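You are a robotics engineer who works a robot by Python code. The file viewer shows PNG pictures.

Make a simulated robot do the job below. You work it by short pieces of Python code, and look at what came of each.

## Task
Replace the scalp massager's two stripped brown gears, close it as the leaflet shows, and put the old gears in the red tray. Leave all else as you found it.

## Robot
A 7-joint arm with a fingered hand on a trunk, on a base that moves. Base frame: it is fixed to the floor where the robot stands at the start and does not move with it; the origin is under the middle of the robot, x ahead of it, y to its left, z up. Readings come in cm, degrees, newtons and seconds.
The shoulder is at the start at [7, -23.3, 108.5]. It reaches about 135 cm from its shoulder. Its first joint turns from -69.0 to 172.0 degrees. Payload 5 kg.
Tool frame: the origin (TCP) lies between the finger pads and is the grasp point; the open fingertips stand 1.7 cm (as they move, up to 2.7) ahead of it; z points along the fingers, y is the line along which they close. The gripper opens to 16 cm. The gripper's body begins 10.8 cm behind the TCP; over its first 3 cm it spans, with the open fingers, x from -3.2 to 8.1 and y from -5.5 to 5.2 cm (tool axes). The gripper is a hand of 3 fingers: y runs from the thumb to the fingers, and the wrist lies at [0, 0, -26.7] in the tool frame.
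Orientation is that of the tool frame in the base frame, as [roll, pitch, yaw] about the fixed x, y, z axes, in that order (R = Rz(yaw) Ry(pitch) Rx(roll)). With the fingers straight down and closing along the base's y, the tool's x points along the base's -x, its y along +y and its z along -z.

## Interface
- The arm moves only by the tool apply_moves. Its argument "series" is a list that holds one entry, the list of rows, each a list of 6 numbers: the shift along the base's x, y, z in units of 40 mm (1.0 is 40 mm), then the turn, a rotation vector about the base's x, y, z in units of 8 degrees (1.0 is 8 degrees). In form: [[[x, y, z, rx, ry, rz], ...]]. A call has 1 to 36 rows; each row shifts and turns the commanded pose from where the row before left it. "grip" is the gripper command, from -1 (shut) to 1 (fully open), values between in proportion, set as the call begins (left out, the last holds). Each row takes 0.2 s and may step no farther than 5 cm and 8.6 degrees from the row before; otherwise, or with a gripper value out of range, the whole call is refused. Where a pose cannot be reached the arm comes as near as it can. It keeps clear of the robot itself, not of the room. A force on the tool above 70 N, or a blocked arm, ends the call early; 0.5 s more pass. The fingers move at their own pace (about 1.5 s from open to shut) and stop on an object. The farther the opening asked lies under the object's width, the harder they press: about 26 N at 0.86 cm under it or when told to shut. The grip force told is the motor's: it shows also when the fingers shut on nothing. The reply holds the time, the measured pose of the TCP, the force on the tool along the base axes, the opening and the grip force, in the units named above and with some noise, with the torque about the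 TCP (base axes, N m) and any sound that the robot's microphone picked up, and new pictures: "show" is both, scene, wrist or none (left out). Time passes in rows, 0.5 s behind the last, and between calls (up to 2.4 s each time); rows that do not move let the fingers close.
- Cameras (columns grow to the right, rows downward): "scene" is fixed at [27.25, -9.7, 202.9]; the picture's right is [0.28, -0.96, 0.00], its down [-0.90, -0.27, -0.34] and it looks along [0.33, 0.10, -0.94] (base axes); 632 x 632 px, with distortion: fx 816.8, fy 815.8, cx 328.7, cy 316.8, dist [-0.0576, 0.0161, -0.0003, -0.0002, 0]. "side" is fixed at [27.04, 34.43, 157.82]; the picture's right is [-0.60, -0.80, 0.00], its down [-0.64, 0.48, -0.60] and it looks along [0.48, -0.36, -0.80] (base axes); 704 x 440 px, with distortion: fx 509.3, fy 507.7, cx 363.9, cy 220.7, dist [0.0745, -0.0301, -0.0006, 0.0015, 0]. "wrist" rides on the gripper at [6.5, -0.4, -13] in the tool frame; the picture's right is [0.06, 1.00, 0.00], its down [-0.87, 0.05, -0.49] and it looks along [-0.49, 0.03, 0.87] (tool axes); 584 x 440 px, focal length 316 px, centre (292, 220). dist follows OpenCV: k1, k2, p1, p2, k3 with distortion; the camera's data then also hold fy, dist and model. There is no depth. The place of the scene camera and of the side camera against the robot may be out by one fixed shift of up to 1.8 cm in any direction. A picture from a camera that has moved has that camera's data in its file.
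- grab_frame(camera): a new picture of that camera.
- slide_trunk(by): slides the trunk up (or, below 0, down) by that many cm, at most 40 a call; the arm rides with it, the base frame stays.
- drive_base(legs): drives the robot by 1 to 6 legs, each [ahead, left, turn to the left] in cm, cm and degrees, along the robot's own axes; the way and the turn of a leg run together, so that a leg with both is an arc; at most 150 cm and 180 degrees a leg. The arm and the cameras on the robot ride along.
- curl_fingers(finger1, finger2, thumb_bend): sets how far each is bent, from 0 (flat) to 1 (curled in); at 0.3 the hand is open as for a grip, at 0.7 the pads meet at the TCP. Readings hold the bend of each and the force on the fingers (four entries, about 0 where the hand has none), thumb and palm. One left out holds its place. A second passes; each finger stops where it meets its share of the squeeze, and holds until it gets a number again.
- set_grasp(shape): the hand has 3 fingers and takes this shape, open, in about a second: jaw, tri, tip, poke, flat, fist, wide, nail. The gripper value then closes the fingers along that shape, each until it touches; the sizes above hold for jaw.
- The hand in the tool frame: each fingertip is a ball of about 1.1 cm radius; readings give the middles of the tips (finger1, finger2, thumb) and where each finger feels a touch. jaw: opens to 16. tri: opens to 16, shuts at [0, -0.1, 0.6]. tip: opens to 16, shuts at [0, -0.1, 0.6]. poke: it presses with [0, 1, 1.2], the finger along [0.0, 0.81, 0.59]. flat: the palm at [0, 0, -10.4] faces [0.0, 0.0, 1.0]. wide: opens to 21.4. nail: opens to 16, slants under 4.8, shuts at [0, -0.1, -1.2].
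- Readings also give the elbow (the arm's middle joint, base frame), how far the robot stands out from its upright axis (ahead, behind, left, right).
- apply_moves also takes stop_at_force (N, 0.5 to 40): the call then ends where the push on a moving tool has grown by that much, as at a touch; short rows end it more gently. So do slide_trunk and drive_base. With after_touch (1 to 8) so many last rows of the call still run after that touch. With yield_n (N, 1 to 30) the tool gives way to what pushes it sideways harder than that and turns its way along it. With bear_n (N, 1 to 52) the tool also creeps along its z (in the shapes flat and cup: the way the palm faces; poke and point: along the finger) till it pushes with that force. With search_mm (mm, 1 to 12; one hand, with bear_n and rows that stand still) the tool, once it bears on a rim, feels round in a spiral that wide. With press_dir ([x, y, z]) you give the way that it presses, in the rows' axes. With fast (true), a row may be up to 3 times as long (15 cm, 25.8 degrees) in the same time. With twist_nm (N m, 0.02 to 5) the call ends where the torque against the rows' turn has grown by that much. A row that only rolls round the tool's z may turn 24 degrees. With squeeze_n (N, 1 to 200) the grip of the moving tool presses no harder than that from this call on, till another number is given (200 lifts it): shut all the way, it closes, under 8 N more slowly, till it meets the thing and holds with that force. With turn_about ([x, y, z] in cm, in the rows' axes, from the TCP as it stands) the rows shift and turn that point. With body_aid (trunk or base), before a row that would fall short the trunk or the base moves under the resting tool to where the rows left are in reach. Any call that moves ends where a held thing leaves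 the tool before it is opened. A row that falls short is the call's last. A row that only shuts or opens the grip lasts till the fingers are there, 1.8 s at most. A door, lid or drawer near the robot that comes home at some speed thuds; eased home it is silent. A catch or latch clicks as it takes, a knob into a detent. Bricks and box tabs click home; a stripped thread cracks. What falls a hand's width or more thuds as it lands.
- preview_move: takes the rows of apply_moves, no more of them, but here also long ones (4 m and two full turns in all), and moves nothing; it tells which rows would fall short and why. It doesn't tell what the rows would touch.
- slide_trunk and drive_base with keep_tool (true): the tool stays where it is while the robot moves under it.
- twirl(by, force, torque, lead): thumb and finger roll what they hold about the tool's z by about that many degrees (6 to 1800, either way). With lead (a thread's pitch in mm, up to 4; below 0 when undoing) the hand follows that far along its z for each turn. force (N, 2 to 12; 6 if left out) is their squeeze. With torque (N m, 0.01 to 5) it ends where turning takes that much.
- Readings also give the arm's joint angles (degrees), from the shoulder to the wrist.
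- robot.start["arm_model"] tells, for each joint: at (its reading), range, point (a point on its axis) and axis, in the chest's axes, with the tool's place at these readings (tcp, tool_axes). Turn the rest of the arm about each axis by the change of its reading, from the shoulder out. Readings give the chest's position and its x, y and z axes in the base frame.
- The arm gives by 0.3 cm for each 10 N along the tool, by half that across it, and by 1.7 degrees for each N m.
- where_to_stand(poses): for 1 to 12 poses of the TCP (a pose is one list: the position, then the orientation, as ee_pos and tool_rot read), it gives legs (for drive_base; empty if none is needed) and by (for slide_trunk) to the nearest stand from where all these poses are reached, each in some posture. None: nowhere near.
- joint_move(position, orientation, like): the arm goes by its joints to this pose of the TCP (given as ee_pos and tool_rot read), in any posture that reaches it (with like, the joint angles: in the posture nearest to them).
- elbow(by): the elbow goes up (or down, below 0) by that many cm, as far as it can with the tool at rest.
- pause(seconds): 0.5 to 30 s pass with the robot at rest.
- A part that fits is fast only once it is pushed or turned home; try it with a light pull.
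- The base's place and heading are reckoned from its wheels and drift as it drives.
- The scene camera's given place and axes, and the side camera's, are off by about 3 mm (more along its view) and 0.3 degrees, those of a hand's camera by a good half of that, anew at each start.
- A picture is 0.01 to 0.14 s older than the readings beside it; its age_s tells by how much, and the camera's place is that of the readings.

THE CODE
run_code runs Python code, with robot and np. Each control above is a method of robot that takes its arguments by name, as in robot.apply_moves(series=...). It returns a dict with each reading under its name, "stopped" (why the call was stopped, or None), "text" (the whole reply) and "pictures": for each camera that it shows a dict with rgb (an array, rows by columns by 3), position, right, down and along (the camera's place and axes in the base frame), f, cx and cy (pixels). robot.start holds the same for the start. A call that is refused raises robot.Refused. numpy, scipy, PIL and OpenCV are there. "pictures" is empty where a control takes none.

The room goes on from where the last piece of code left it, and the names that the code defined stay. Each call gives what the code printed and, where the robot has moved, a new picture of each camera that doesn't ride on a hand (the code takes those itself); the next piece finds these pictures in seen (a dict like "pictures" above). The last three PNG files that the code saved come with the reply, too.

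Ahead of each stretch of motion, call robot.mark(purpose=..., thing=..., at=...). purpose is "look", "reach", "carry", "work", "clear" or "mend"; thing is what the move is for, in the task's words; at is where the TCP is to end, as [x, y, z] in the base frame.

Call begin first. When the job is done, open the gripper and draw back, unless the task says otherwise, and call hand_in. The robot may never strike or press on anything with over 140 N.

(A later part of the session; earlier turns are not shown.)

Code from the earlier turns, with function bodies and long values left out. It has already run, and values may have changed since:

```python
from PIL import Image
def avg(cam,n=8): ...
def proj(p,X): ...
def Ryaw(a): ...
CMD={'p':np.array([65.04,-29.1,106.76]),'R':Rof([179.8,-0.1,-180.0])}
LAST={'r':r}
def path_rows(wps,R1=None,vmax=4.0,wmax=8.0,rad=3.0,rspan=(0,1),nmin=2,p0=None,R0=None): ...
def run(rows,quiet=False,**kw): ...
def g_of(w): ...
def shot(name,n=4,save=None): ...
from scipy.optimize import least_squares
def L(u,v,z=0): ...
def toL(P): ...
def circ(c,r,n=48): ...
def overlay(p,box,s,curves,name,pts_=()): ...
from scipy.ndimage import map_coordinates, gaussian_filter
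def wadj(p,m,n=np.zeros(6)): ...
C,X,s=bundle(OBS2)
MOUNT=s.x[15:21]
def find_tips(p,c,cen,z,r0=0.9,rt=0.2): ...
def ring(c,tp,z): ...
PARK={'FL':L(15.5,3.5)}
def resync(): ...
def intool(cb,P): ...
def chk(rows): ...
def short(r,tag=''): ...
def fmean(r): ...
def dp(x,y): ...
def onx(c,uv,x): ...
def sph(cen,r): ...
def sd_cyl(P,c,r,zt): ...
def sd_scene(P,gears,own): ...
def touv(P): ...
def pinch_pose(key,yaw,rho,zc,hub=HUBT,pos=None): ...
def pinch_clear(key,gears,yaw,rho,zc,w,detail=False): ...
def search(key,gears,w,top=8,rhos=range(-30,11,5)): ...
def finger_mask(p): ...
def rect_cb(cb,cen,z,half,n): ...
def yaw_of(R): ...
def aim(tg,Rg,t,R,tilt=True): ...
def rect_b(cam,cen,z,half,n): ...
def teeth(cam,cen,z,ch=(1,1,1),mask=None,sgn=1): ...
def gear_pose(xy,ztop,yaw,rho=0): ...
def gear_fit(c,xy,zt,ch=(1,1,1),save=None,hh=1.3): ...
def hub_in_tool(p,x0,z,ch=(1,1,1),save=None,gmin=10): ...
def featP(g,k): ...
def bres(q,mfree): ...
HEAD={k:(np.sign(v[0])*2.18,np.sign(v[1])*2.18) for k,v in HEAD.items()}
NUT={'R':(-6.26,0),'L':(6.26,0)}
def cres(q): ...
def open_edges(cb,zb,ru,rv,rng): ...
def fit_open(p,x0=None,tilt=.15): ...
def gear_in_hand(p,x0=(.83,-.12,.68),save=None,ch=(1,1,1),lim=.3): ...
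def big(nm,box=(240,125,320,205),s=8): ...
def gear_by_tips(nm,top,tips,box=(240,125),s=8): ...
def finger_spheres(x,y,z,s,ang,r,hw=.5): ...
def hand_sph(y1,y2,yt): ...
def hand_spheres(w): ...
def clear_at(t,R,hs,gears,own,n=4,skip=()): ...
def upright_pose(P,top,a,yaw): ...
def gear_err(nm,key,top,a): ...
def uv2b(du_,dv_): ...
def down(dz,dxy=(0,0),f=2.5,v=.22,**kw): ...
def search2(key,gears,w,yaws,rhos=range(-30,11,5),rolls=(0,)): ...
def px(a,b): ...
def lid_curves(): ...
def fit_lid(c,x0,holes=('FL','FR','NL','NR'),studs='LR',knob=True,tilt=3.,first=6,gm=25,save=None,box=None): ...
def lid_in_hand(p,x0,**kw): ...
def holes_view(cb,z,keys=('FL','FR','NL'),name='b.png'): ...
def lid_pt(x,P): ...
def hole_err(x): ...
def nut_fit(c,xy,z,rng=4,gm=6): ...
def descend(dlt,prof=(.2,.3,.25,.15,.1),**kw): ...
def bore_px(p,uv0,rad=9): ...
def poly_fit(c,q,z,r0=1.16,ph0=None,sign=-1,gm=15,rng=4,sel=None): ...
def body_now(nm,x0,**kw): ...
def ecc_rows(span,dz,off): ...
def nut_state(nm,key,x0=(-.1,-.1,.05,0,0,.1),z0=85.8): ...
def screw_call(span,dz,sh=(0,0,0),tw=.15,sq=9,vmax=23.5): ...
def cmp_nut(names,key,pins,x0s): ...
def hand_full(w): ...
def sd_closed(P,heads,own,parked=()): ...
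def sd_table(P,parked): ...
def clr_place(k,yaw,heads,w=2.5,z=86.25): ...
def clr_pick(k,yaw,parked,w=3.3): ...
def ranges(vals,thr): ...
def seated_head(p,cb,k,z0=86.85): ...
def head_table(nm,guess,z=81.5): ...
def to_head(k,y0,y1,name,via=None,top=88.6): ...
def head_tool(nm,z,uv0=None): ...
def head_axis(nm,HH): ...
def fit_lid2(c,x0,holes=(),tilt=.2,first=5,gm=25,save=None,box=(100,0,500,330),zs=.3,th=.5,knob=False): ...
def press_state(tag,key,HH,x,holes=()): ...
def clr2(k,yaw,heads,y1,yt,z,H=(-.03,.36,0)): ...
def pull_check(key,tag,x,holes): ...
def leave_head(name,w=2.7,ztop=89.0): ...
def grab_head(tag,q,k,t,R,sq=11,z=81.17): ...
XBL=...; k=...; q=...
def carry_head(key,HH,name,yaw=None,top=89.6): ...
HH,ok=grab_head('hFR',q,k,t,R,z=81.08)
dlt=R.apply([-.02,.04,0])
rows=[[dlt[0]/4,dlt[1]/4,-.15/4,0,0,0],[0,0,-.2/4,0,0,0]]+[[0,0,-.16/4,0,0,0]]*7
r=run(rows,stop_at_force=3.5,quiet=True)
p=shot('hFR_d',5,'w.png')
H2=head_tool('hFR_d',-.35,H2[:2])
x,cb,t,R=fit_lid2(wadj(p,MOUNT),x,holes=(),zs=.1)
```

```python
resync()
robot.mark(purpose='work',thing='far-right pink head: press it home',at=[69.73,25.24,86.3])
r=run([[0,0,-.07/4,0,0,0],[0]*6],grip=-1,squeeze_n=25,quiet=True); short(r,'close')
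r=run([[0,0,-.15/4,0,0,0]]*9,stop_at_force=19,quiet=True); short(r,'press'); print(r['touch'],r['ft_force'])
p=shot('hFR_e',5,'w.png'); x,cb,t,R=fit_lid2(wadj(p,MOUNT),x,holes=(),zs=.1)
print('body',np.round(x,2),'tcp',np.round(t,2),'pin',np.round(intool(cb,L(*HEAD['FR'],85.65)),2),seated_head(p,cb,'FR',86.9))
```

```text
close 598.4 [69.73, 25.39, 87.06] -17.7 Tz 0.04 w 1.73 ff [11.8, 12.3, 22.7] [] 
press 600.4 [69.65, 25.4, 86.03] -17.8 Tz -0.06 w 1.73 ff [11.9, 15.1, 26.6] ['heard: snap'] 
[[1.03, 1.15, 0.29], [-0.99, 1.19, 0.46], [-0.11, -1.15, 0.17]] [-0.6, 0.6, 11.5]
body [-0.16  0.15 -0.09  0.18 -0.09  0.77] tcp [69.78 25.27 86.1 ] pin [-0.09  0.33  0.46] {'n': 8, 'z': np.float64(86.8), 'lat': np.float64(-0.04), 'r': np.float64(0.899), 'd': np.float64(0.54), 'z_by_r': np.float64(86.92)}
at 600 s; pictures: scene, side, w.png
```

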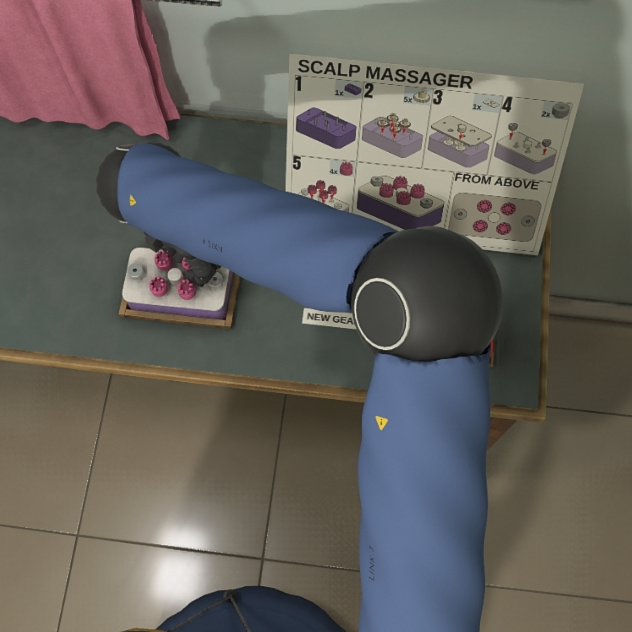

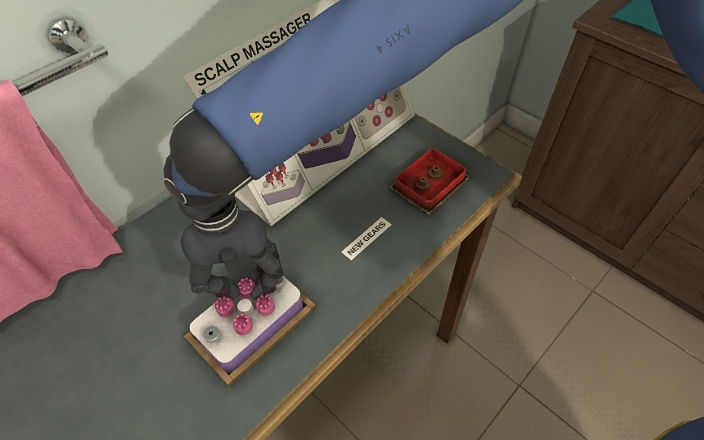

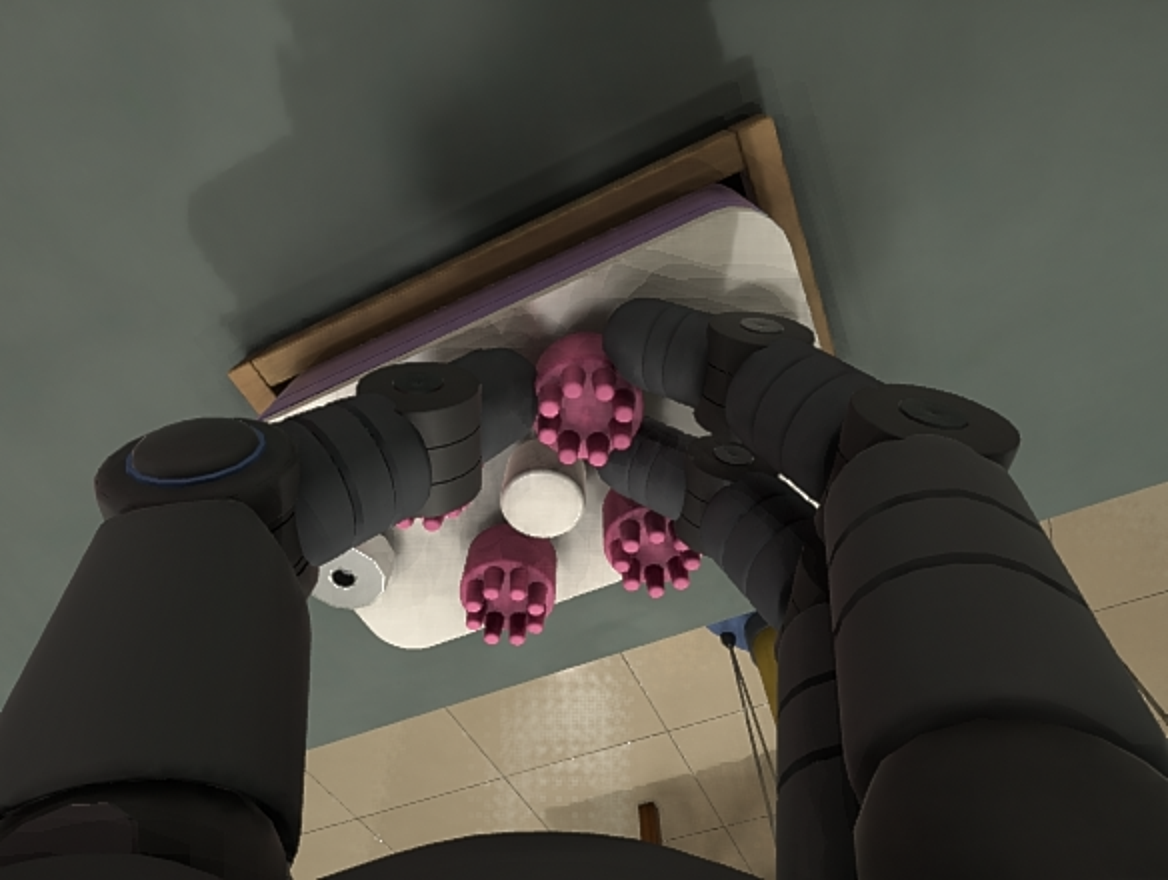

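```python
d=.62
r=run([[0,0,d*.45/4,0,0,0],[0,0,d*.35/4,0,0,0],[0,0,d*.2/4,0,0,0]]+[[0]*6]*3,quiet=True); short(r,'pull'); fz=fmean(r)[2]
p=shot('hFR_pull',3); x,cb,t,R=fit_lid2(wadj(p,MOUNT),x,holes=(),zs=.3,tilt=.5); s_=seated_head(p,cb,'FR',86.85); print(np.round(x,2),np.round(t,2),s_)
```

```text
pull 601.7 [69.62, 25.35, 86.05] -17.8 Tz 0.02 w 1.57 ff [12.2, 10.8, 18.7] ['mean force: [-1.06, -0.24, -4.55]'] 
[-0.21  0.14  0.02  0.29 -0.51  0.55] [69.84 25.23 86.06] {'n': 8, 'z': np.float64(86.95), 'lat': np.float64(-0.11), 'r': np.float64(0.892), 'd': np.float64(0.56), 'z_by_r': np.float64(86.97)}
at 602 s; pictures: scene, side
```

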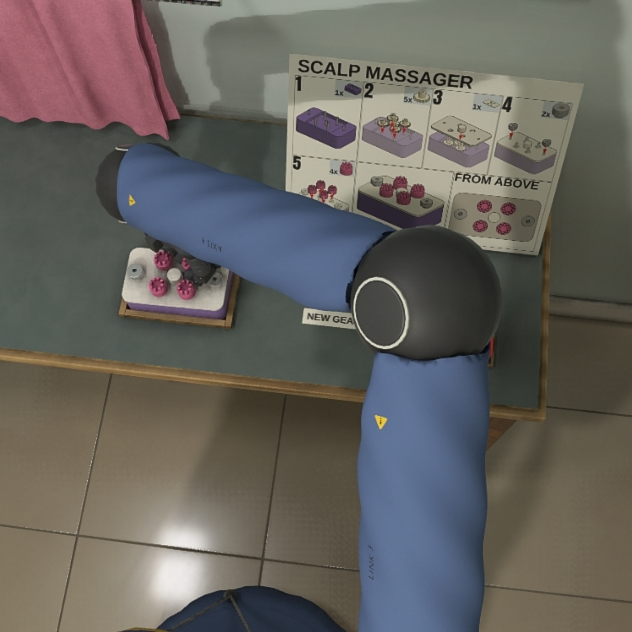

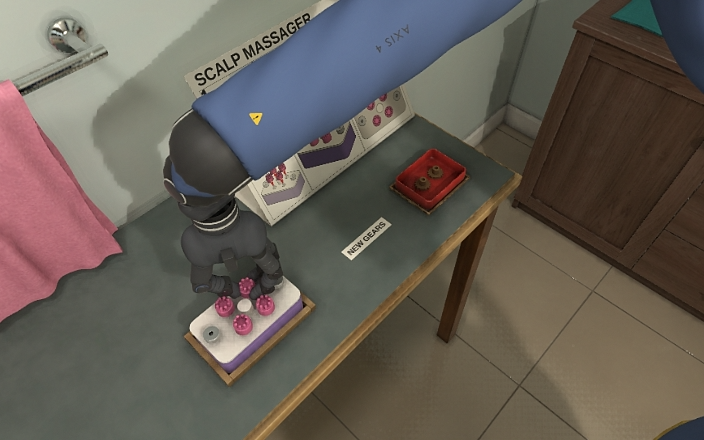

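```python
r=run([[0,0,-.2/4,0,0,0],[0,0,-.18/4,0,0,0],[0,0,-.12/4,0,0,0],[0]*6,[0]*6],quiet=True); short(r,'press')
p=shot('hFR_e2',3); x,cb,t,R=fit_lid2(wadj(p,MOUNT),x,holes=(),zs=.3,tilt=.5); s_=seated_head(p,cb,'FR',86.85); print(np.round(x,2),np.round(t,2),s_)
```

```text
press 602.8 [69.58, 25.25, 86.04] -17.8 Tz 0.0 w 1.57 ff [14.6, 12.6, 22.7] ['mean force: [0.36, -1.74, 5.24]'] 
[-0.23  0.04  0.    0.59 -0.13  0.55] [69.83 25.24 85.99] {'n': 8, 'z': np.float64(86.93), 'lat': np.float64(-0.12), 'r': np.float64(0.889), 'd': np.float64(0.55), 'z_by_r': np.float64(86.91)}
at 603 s; pictures: scene, side
```

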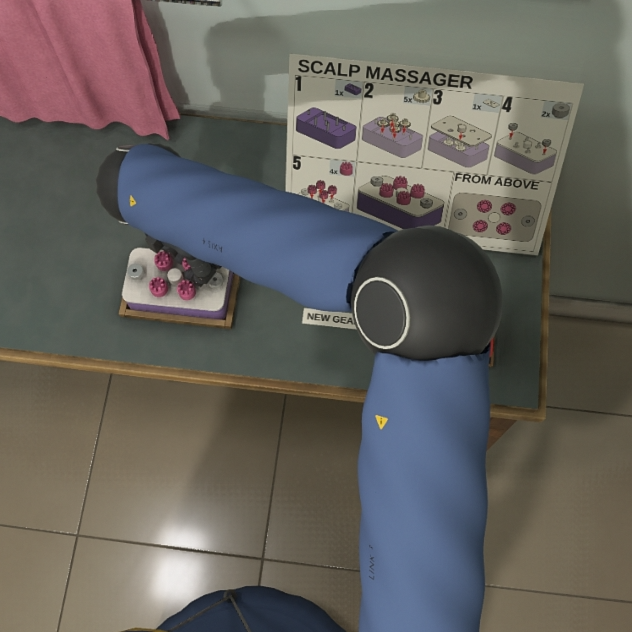

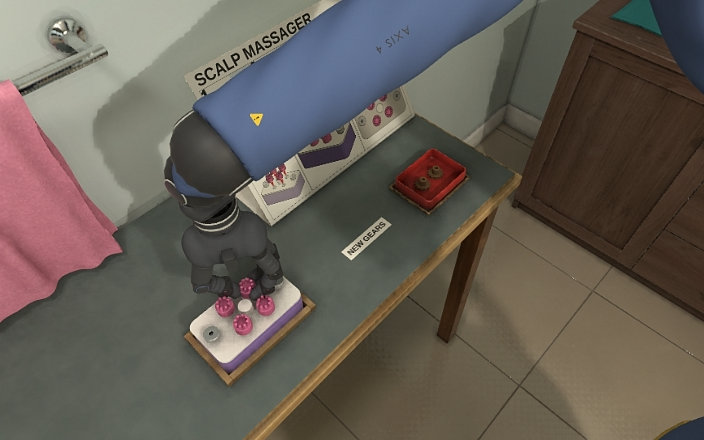

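```python
robot.mark(purpose='clear',thing='far-right pink head',at=[69.6,25.25,89.5])
r=run([[0,0,.25/4,0,0,0],[0]*6]+[[0,0,z/4,0,0,0] for z in(.3,.6,.9,.9,.6)],grip=g_of(2.5),quiet=True); short(r,'open'); print(r.get('touch')); resync()
p=shot('hFR_done',8,'w.png'); x,cb,t,R=fit_lid2(wadj(p,MOUNT),x*[1,1,1,0,0,1],holes=(),zs=.3); print(np.round(x,2),np.round(t,2))
for k_ in HEAD: print(k_,seated_head(p,cb,k_,86.8))
```

```text
open 604.6 [69.73, 25.44, 89.29] -17.8 Tz -0.01 w 2.59 ff [0.0, 0.1, 0.1] [] 
None
[-0.13  0.15  0.02  0.07 -0.07  0.73] [69.76 25.29 89.31]
FL None
FR {'n': 8, 'z': np.float64(86.88), 'lat': np.float64(-0.09), 'r': np.float64(0.886), 'd': np.float64(0.43), 'z_by_r': np.float64(86.8)}
NL {'n': 8, 'z': np.float64(86.82), 'lat': np.float64(-0.02), 'r': np.float64(0.895), 'd': np.float64(0.81), 'z_by_r': np.float64(86.91)}
NR None
at 605 s; pictures: scene, side, w.png
```

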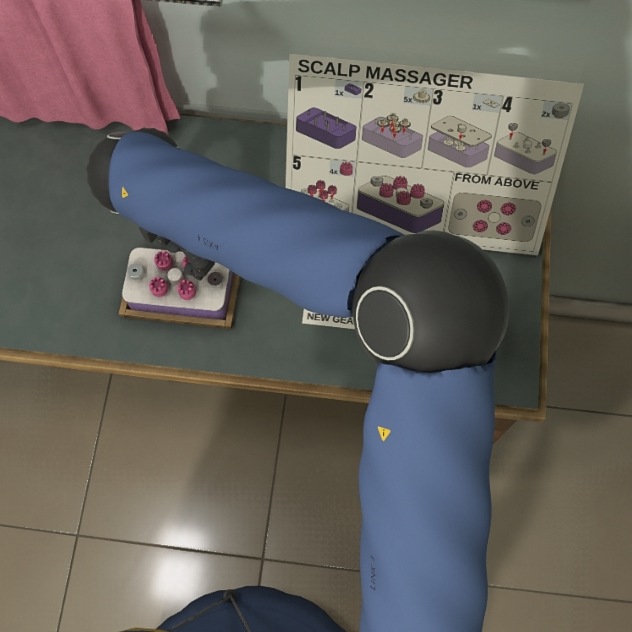

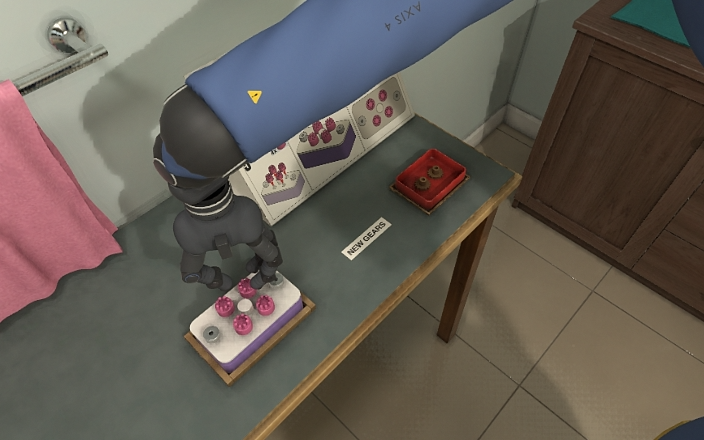

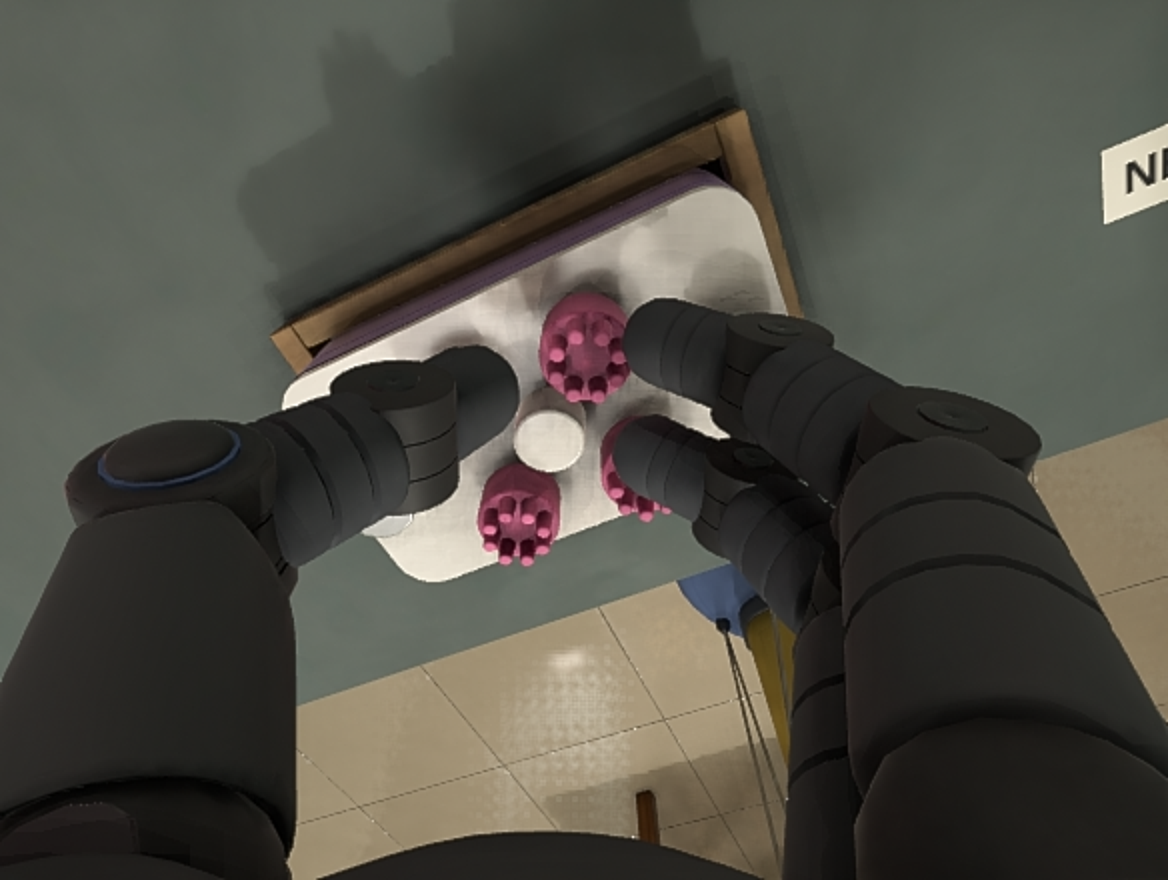

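```python
tg=np.array([67.0,26.5,96.5])
robot.mark(purpose='clear',thing='the closed massager',at=tg.tolist())
rows,_,_=path_rows([CMD['p']+[0,0,2.5],tg],vmax=1.8,rad=2); chk(rows)
r=run(rows,grip=1,squeeze_n=200,quiet=True); short(r,'up')
p=shot('final1',10,'w.png'); x,cb,t,R=fit_lid2(wadj(p,MOUNT),x,holes=(),zs=.3); print(np.round(x,2),np.round(t,2))
for k_ in HEAD:
    print(k_,seated_head(p,cb,k_,86.8)); tp=find_tips(p,cb,L(*HEAD[k_]),86.8); f=ring(cb,tp,86.8); print('    offset',np.round(toL(np.r_[f[:2],0])[:2]-HEAD[k_],3))
for k_ in NUT:
    q,rb,n=nut_fit(cb,L(*NUT[k_])[:2],85.62,rng=3); print(k_,np.round(toL(np.r_[q,0])[:2]-NUT[k_],3),round(rb,3))
overlay(cb,(150,60,430,260),4.6,[(circ(L(*HEAD[k_],86.8),.892),1) for k_ in HEAD]+[(circ(L(*NUT[k_],85.62),.33),2) for k_ in NUT]+[(circ(L(0,0,85.65),1.08),2)],'b.png')
```

```text
up 606.2 [67.0, 26.46, 96.63] -17.8 Tz -0.01 w 15.94 ff [0.0, 0.1, 0.0] [] 
[-0.13  0.22  0.19  0.09 -0.05  0.82] [67.11 26.27 96.43]
FL {'n': 8, 'z': np.float64(86.83), 'lat': np.float64(-0.06), 'r': np.float64(0.881), 'd': np.float64(0.3), 'z_by_r': np.float64(86.59)}
    offset [-0.025 -0.053]
FR {'n': 8, 'z': np.float64(87.16), 'lat': np.float64(-0.08), 'r': np.float64(0.89), 'd': np.float64(0.17), 'z_by_r': np.float64(87.17)}
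    offset [-0.057 -0.085]
NL {'n': 8, 'z': np.float64(86.85), 'lat': np.float64(-0.03), 'r': np.float64(0.897), 'd': np.float64(0.43), 'z_by_r': np.float64(87.03)}
    offset [-0.014 -0.036]
NR {'n': 8, 'z': np.float64(87.12), 'lat': np.float64(-0.02), 'r': np.float64(0.918), 'd': np.float64(0.36), 'z_by_r': np.float64(87.8)}
    offset [-0.004 -0.116]
R [-0.024 -0.088] 0.336
L [-0.087  0.083] 0.357
at 606 s; pictures: scene, side, w.png, b.png
```

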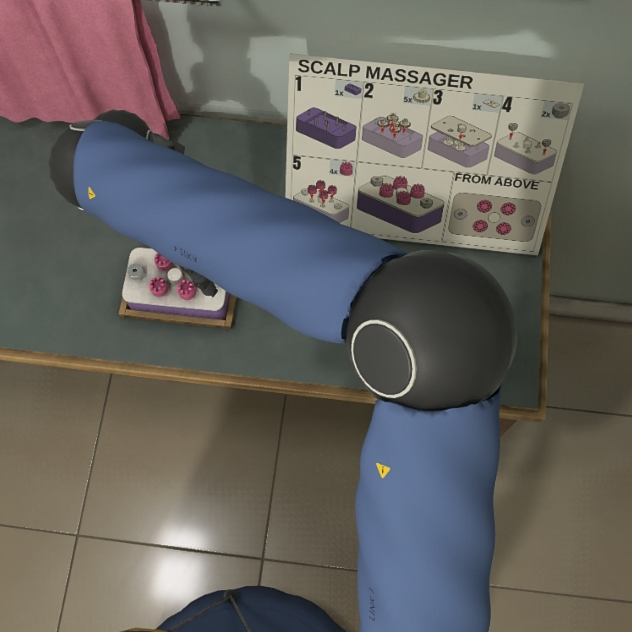

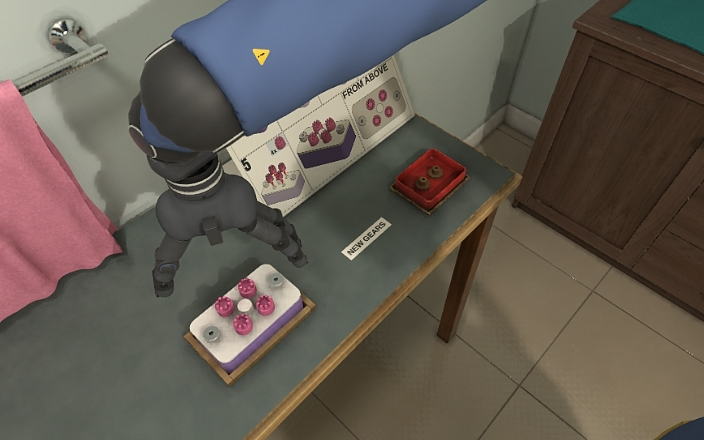

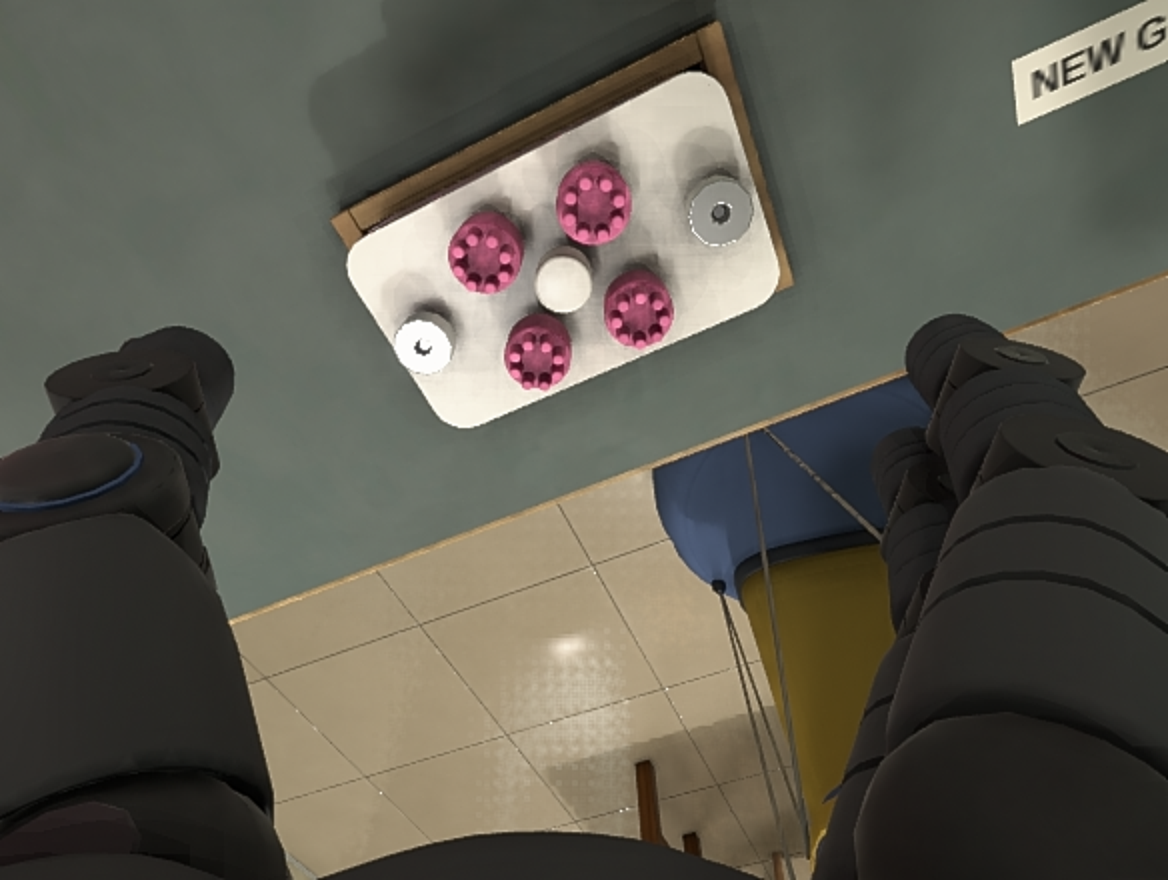

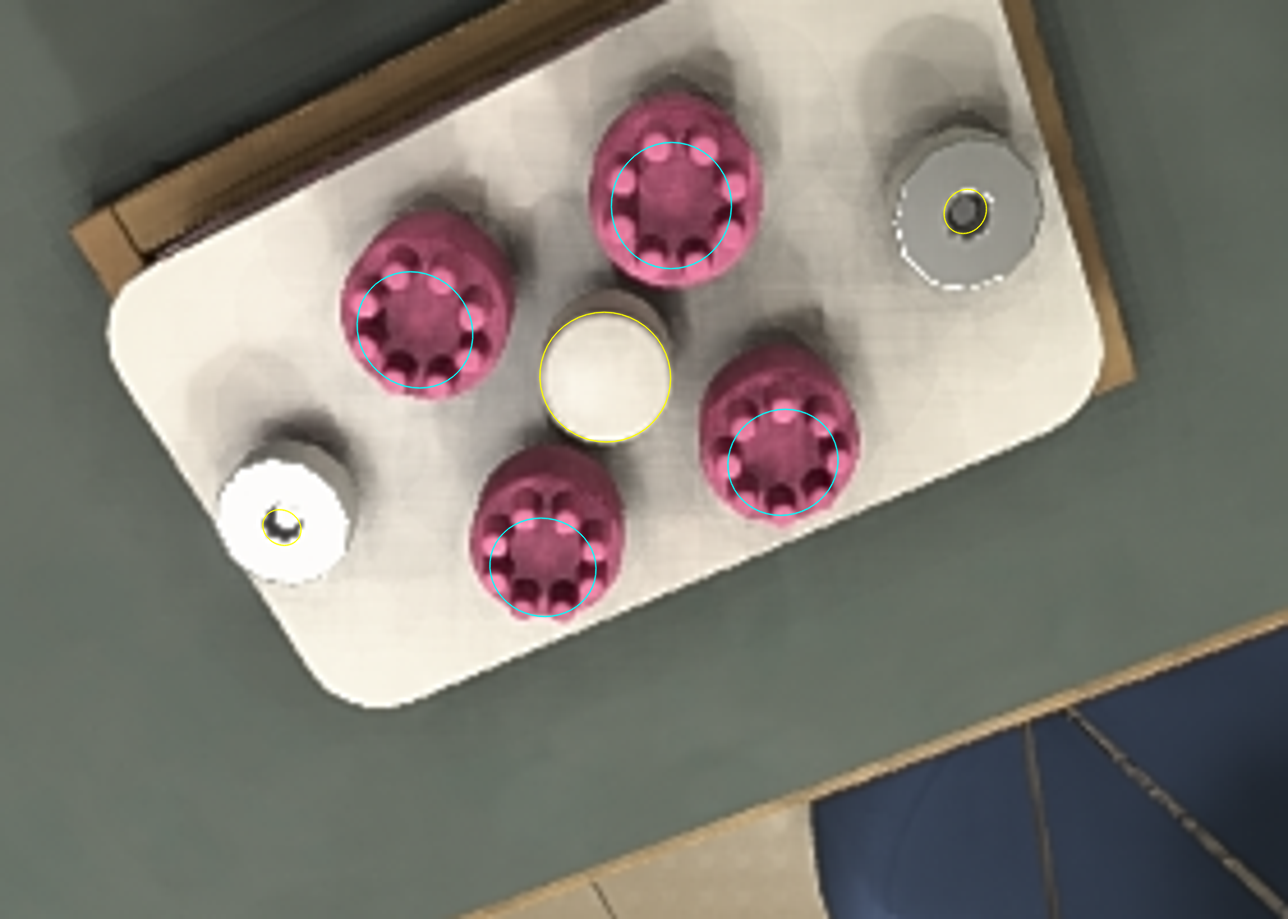

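```python
s=avg('side',24); s0=robot.start['pictures'].get('side') if 'pictures' in robot.start else None
print(s0 is None, list(robot.start['pictures'].keys()), 'rgb' in C['D'])
s0=C['D'] if 'rgb' in C['D'] else s0
box=(180,255,320,385)
A=Image.fromarray(s0['rgb']).crop(box).resize((840,780),Image.LANCZOS); B=Image.fromarray(s['rgb']).crop(box).resize((840,780),Image.LANCZOS)
Image.fromarray(np.hstack([np.array(A),np.array(B)])).save('b.png')
def pinkc(rgb,uv,r=11.5):
    f=rgb.astype(float); w=np.clip((f[...,0]-f[...,1]-15)/35,0,1)*np.clip((f[...,0]-f[...,2]+5)/20,0,1); ys,xs=np.mgrid[:f.shape[0],:f.shape[1]]; uv=np.array(uv,float)
    for _ in range(6): m=w*(np.hypot(xs-uv[0],ys-uv[1])<r); uv=np.array([(m*xs).sum(),(m*ys).sum()])/m.sum()
    return uv,m.sum()
def shift_at(a,b,uv,h=9):
    ga,gb=[gaussian_filter(i.astype(float).mean(2),.7) for i in(a,b)]; ys,xs=np.mgrid[-h:h+1,-h:h+1]; m=np.hypot(xs,ys)<=h; X,Y=xs[m]+uv[0],ys[m]+uv[1]
    n=lambda v:(v-v.mean())/v.std()
    A_=n(map_coordinates(ga,[Y,X],order=1)); return least_squares(lambda d:n(map_coordinates(gb,[Y+d[1],X+d[0]],order=3))-A_,[0.1,0.1]).x
d=C['D']; up=proj(d,L(0,0,87))-proj(d,L(0,0,86)); print('px per cm up',up)
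for k_ in HEAD:
    uv=proj(d,L(*HEAD[k_],85.8)); a,na=pinkc(s0['rgb'],uv); b,nb=pinkc(s['rgb'],uv); print(k_,np.round(b-a,2),round(na),round(nb))
for nm_,P in (('nutL',L(*NUT['L'],85.3)),('nutR',L(*NUT['R'],85.3))): print(nm_,np.round(shift_at(s0['rgb'],s['rgb'],proj(d,P),10),2))
for nm_,P in (('cornerNL',L(7.5,-4.1,84.19)),('cornerFL',L(7.5,4.1,84.19)),('cornerNR',L(-7.5,-4.1,84.19)),('cornerFR',L(-7.5,4.1,84.19))): print(nm_,np.round(shift_at(s0['rgb'],s['rgb'],proj(d,P),6),2))
```

```text
False ['scene', 'wrist', 'side'] True
px per cm up [-1.24718155 -3.0627251 ]
FL [-0.16  0.35] 337 338
FR [-0.23  0.3 ] 315 314
NL [-0.08  0.41] 360 358
NR [-0.11  0.38] 336 336
nutL [-0.11  0.51]
nutR [-0.61  0.28]
cornerNL [0.26 0.73]
cornerFL [-0.24  1.08]
cornerNR [-0.5  0. ]
cornerFR [-0.79  0.23]
at 606 s; pictures: b.png
```

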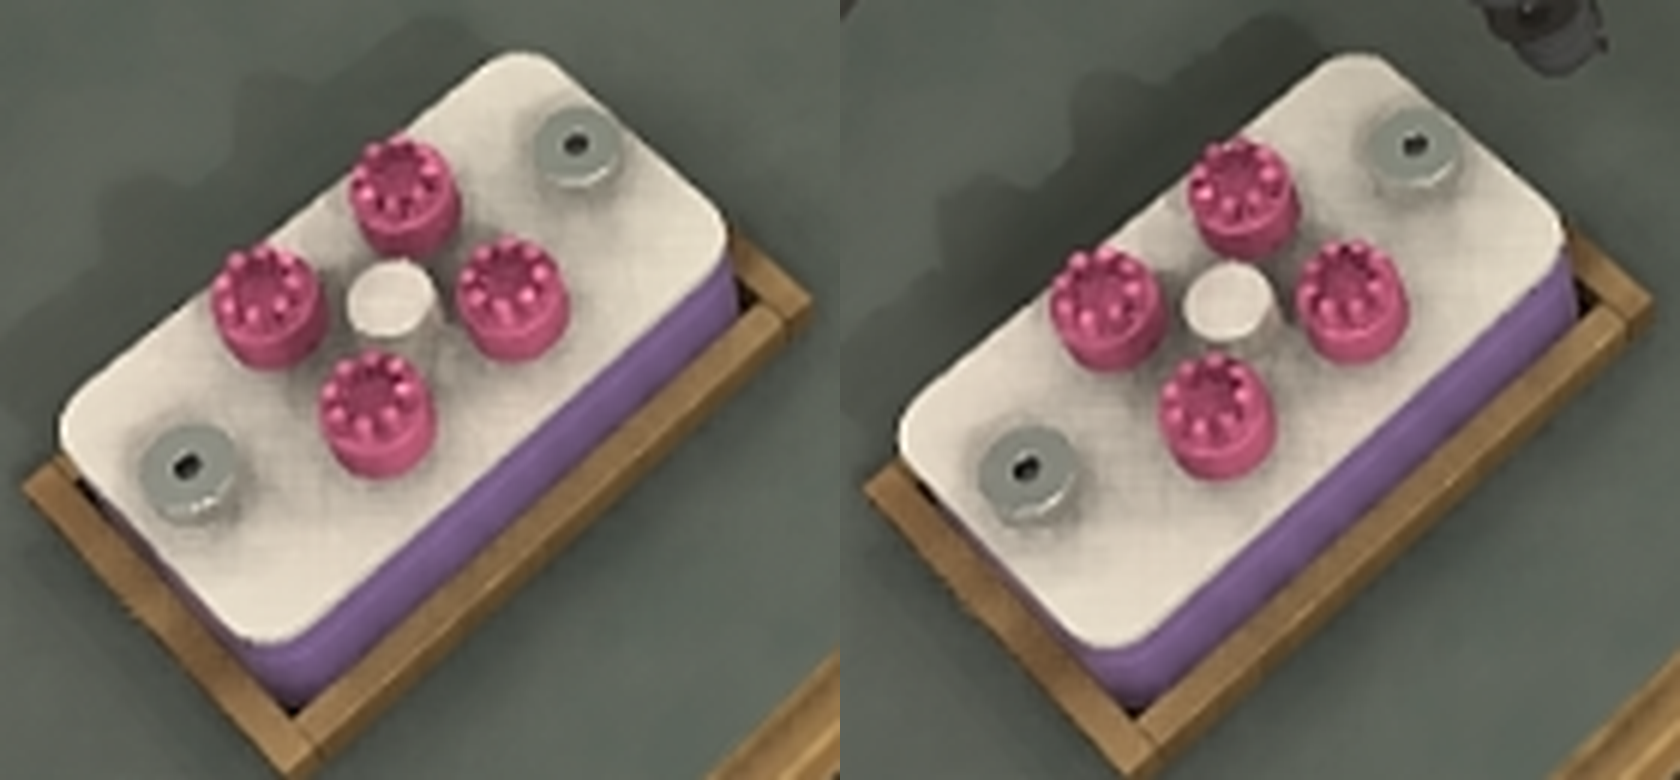

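```python
tg=np.array([50.0,20.0,108.0])
robot.mark(purpose='clear',thing='the table',at=tg.tolist())
rows,_,_=path_rows([CMD['p']+[-2,-.5,5],tg],vmax=3.2,rad=4); chk(rows)
r=run(rows,quiet=True); short(r,'back')
s=avg('side',8); sc=avg('scene',8)
Image.fromarray(np.hstack([robot.start['pictures']['side']['rgb'],s['rgb']])).save('b.png')
Image.fromarray(np.hstack([robot.start['pictures']['scene']['rgb'],sc['rgb']])).save('c.png')
Image.fromarray(s['rgb']).crop((380,135,480,225)).resize((800,720),Image.LANCZOS).save('d.png')
```

```text
back 608.6 [49.96, 19.73, 108.05] -17.8 Tz -0.01 w 15.95 ff [0.0, 0.0, 0.1] []
at 609 s; pictures: scene, side, b.png, c.png, d.png
```

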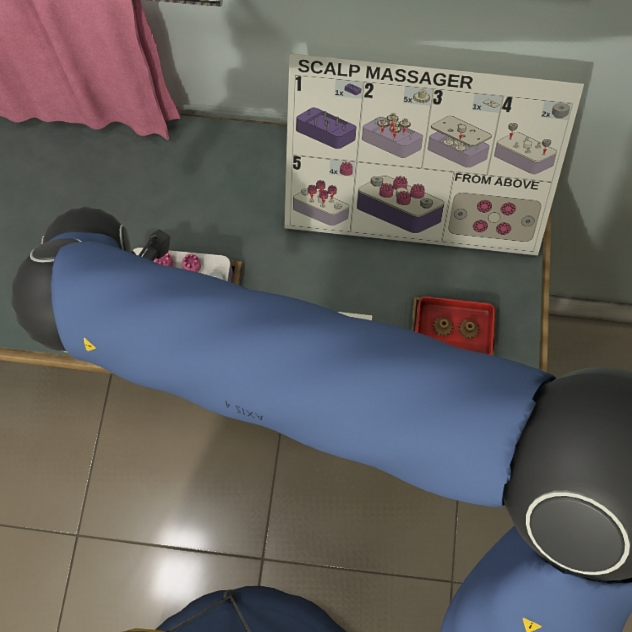

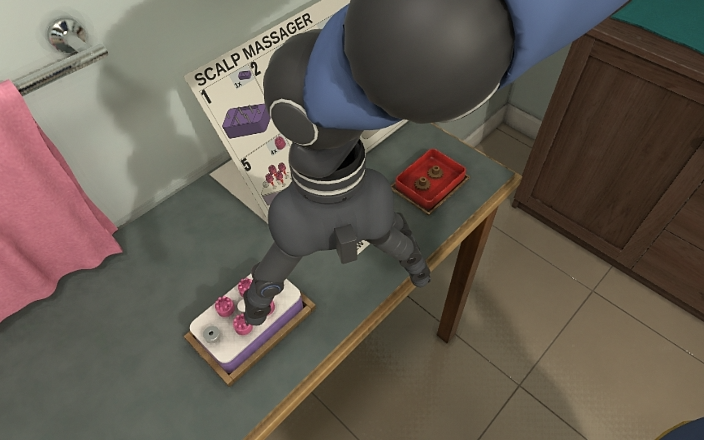

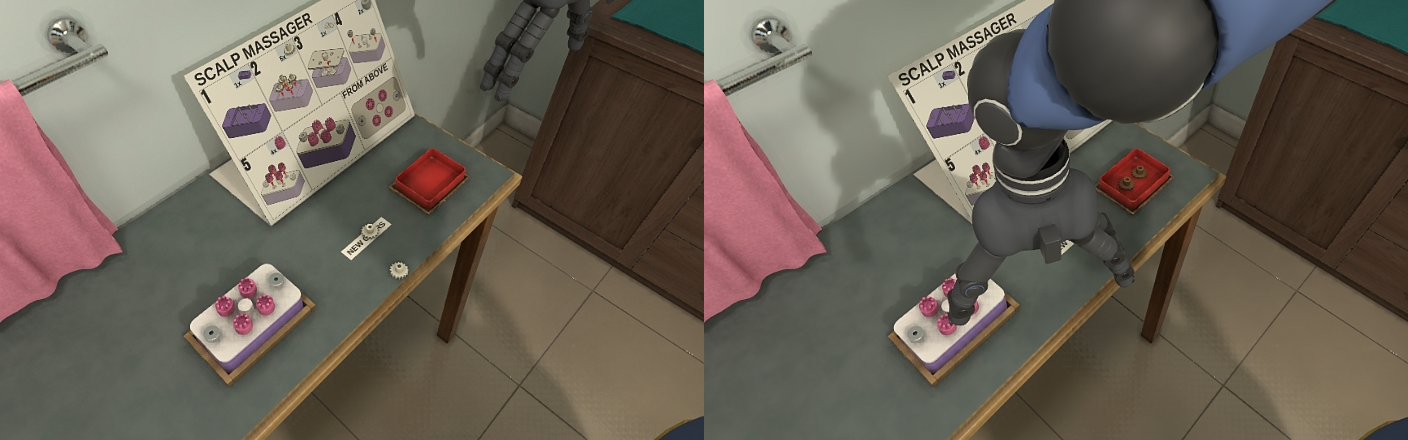

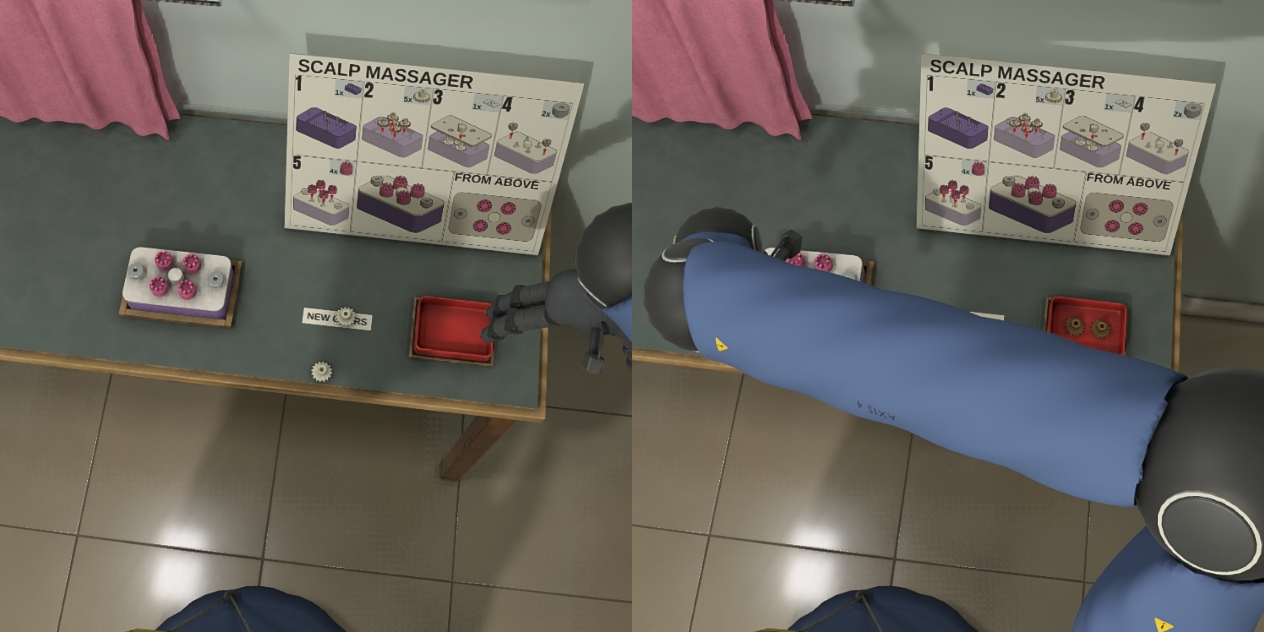

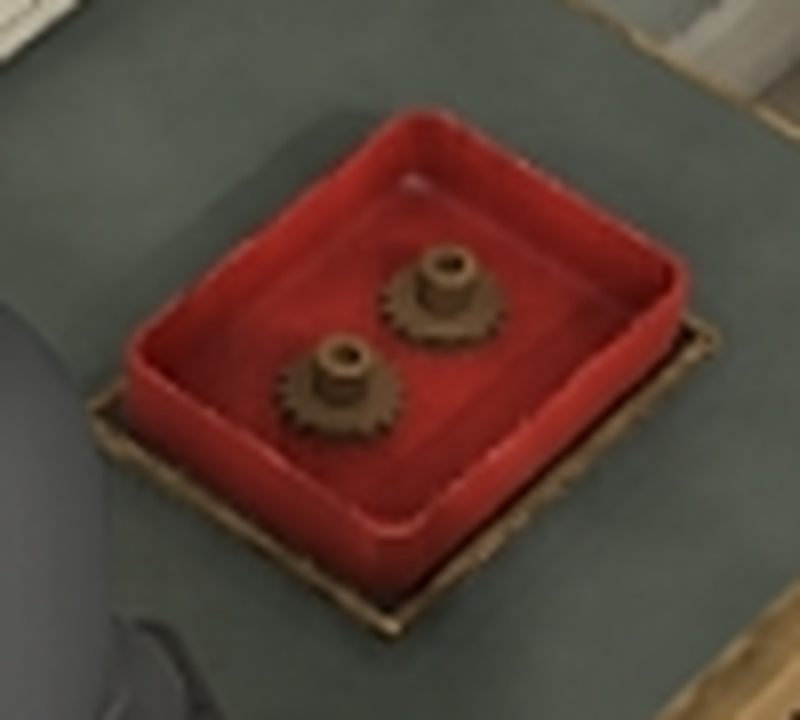

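```python
from PIL import Image
for c in ("scene","side"):
    r = robot.grab_frame(camera=c)
    im = Image.fromarray(np.asarray(r["pictures"][c]["rgb"]).astype(np.uint8))
    im = im.resize((im.width*2, im.height*2), Image.LANCZOS)
    im.save(f"final_{c}.png")
print(r["text"][:800])
```

```text
taken
at 609 s; pictures: final_scene.png, final_side.png
```

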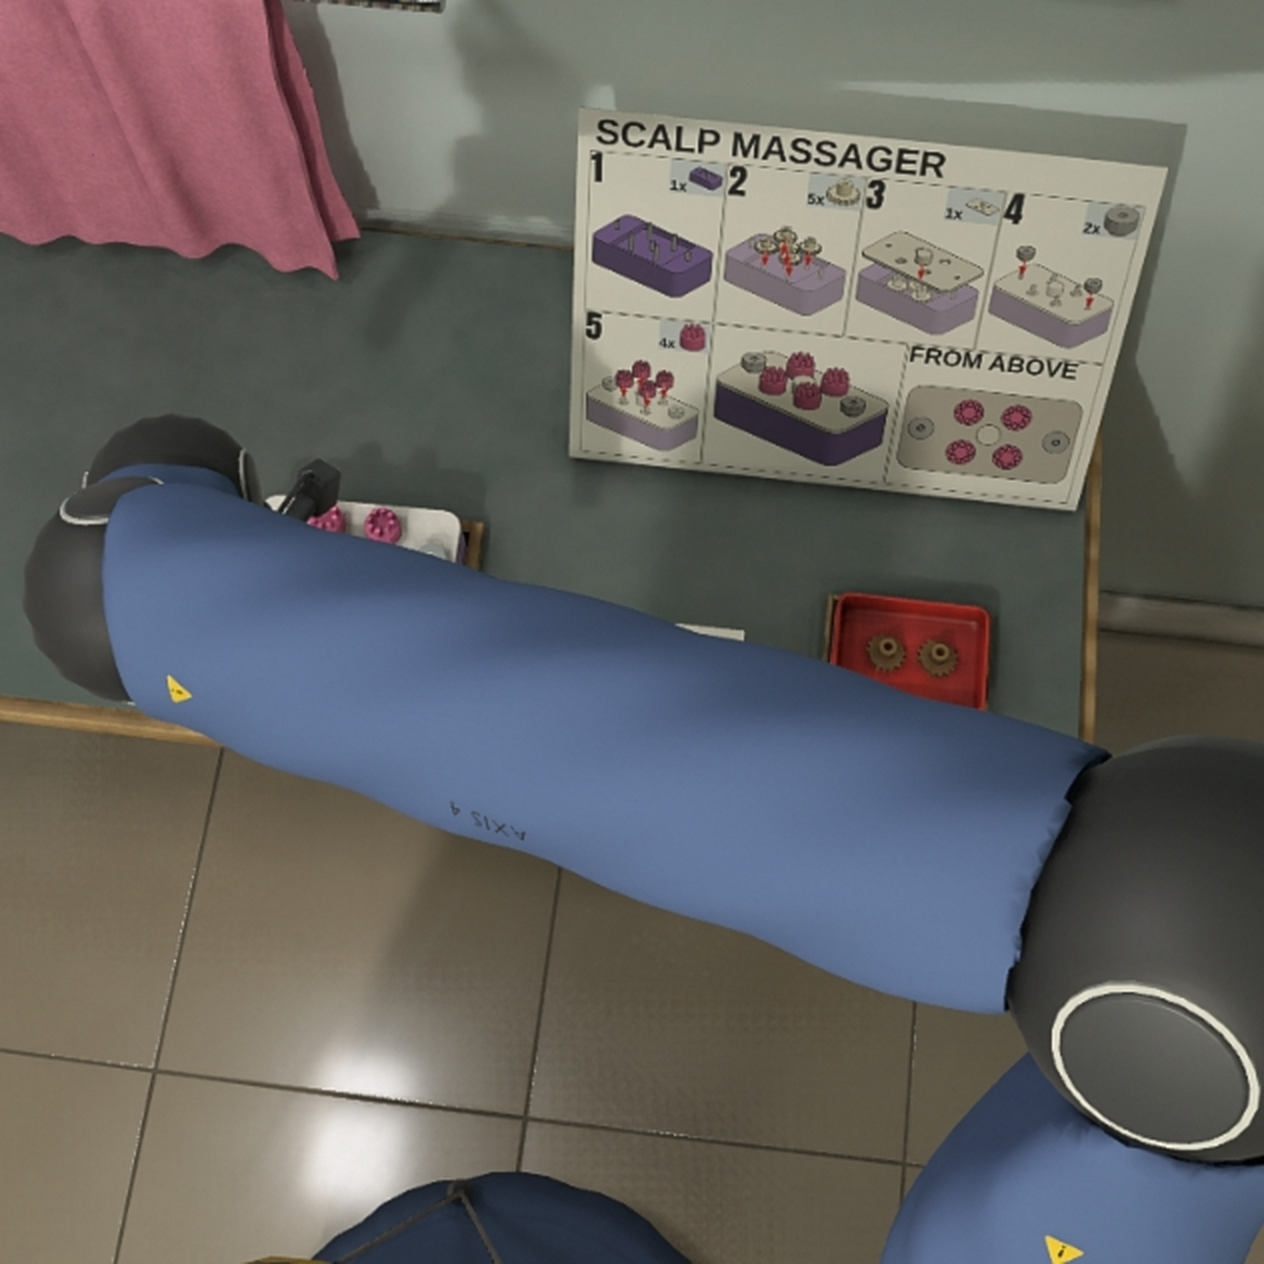

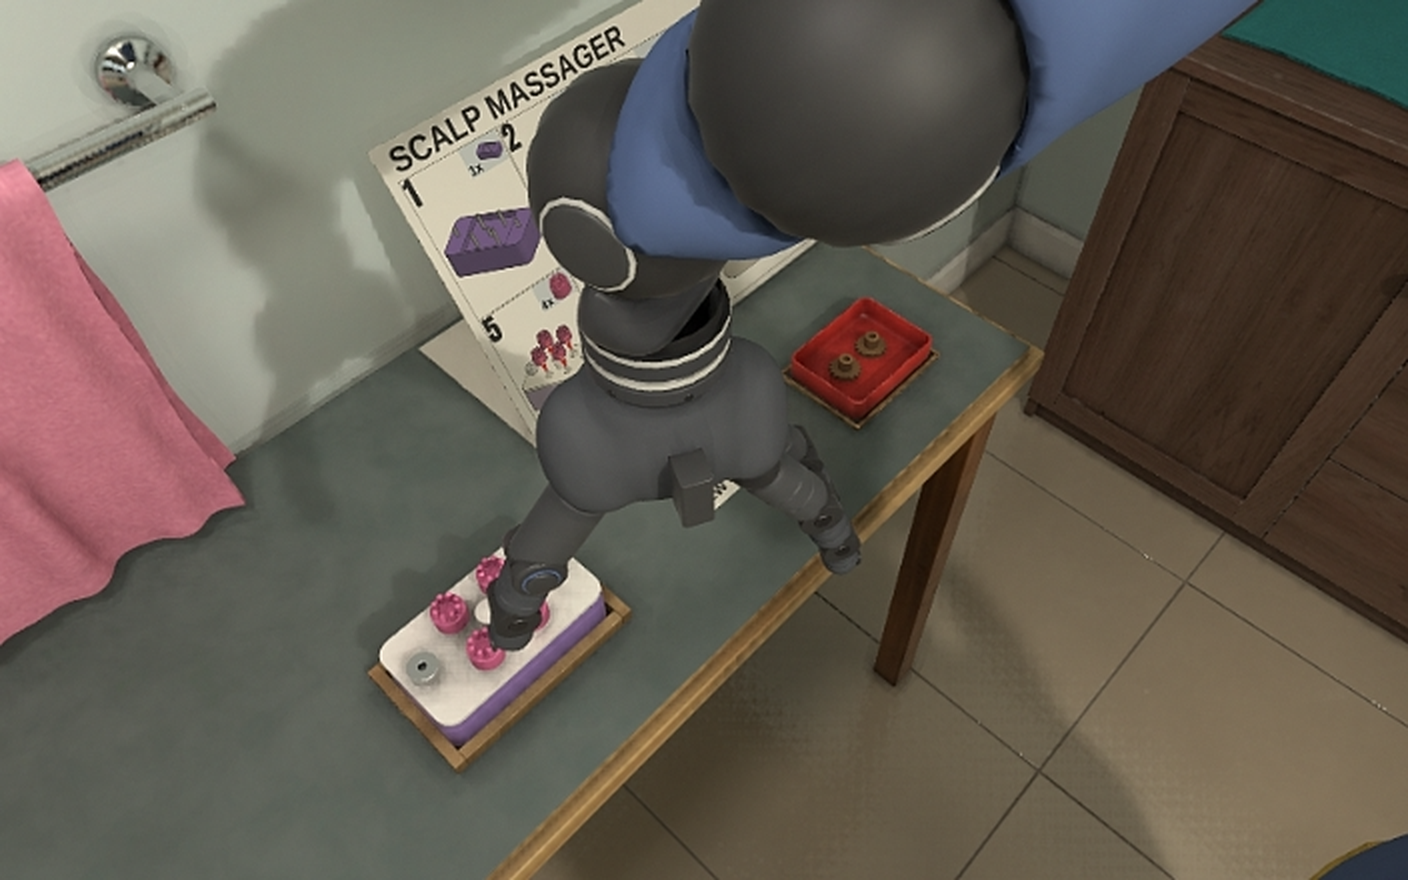

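Request:
hand_in()

```text
Handed in.
```

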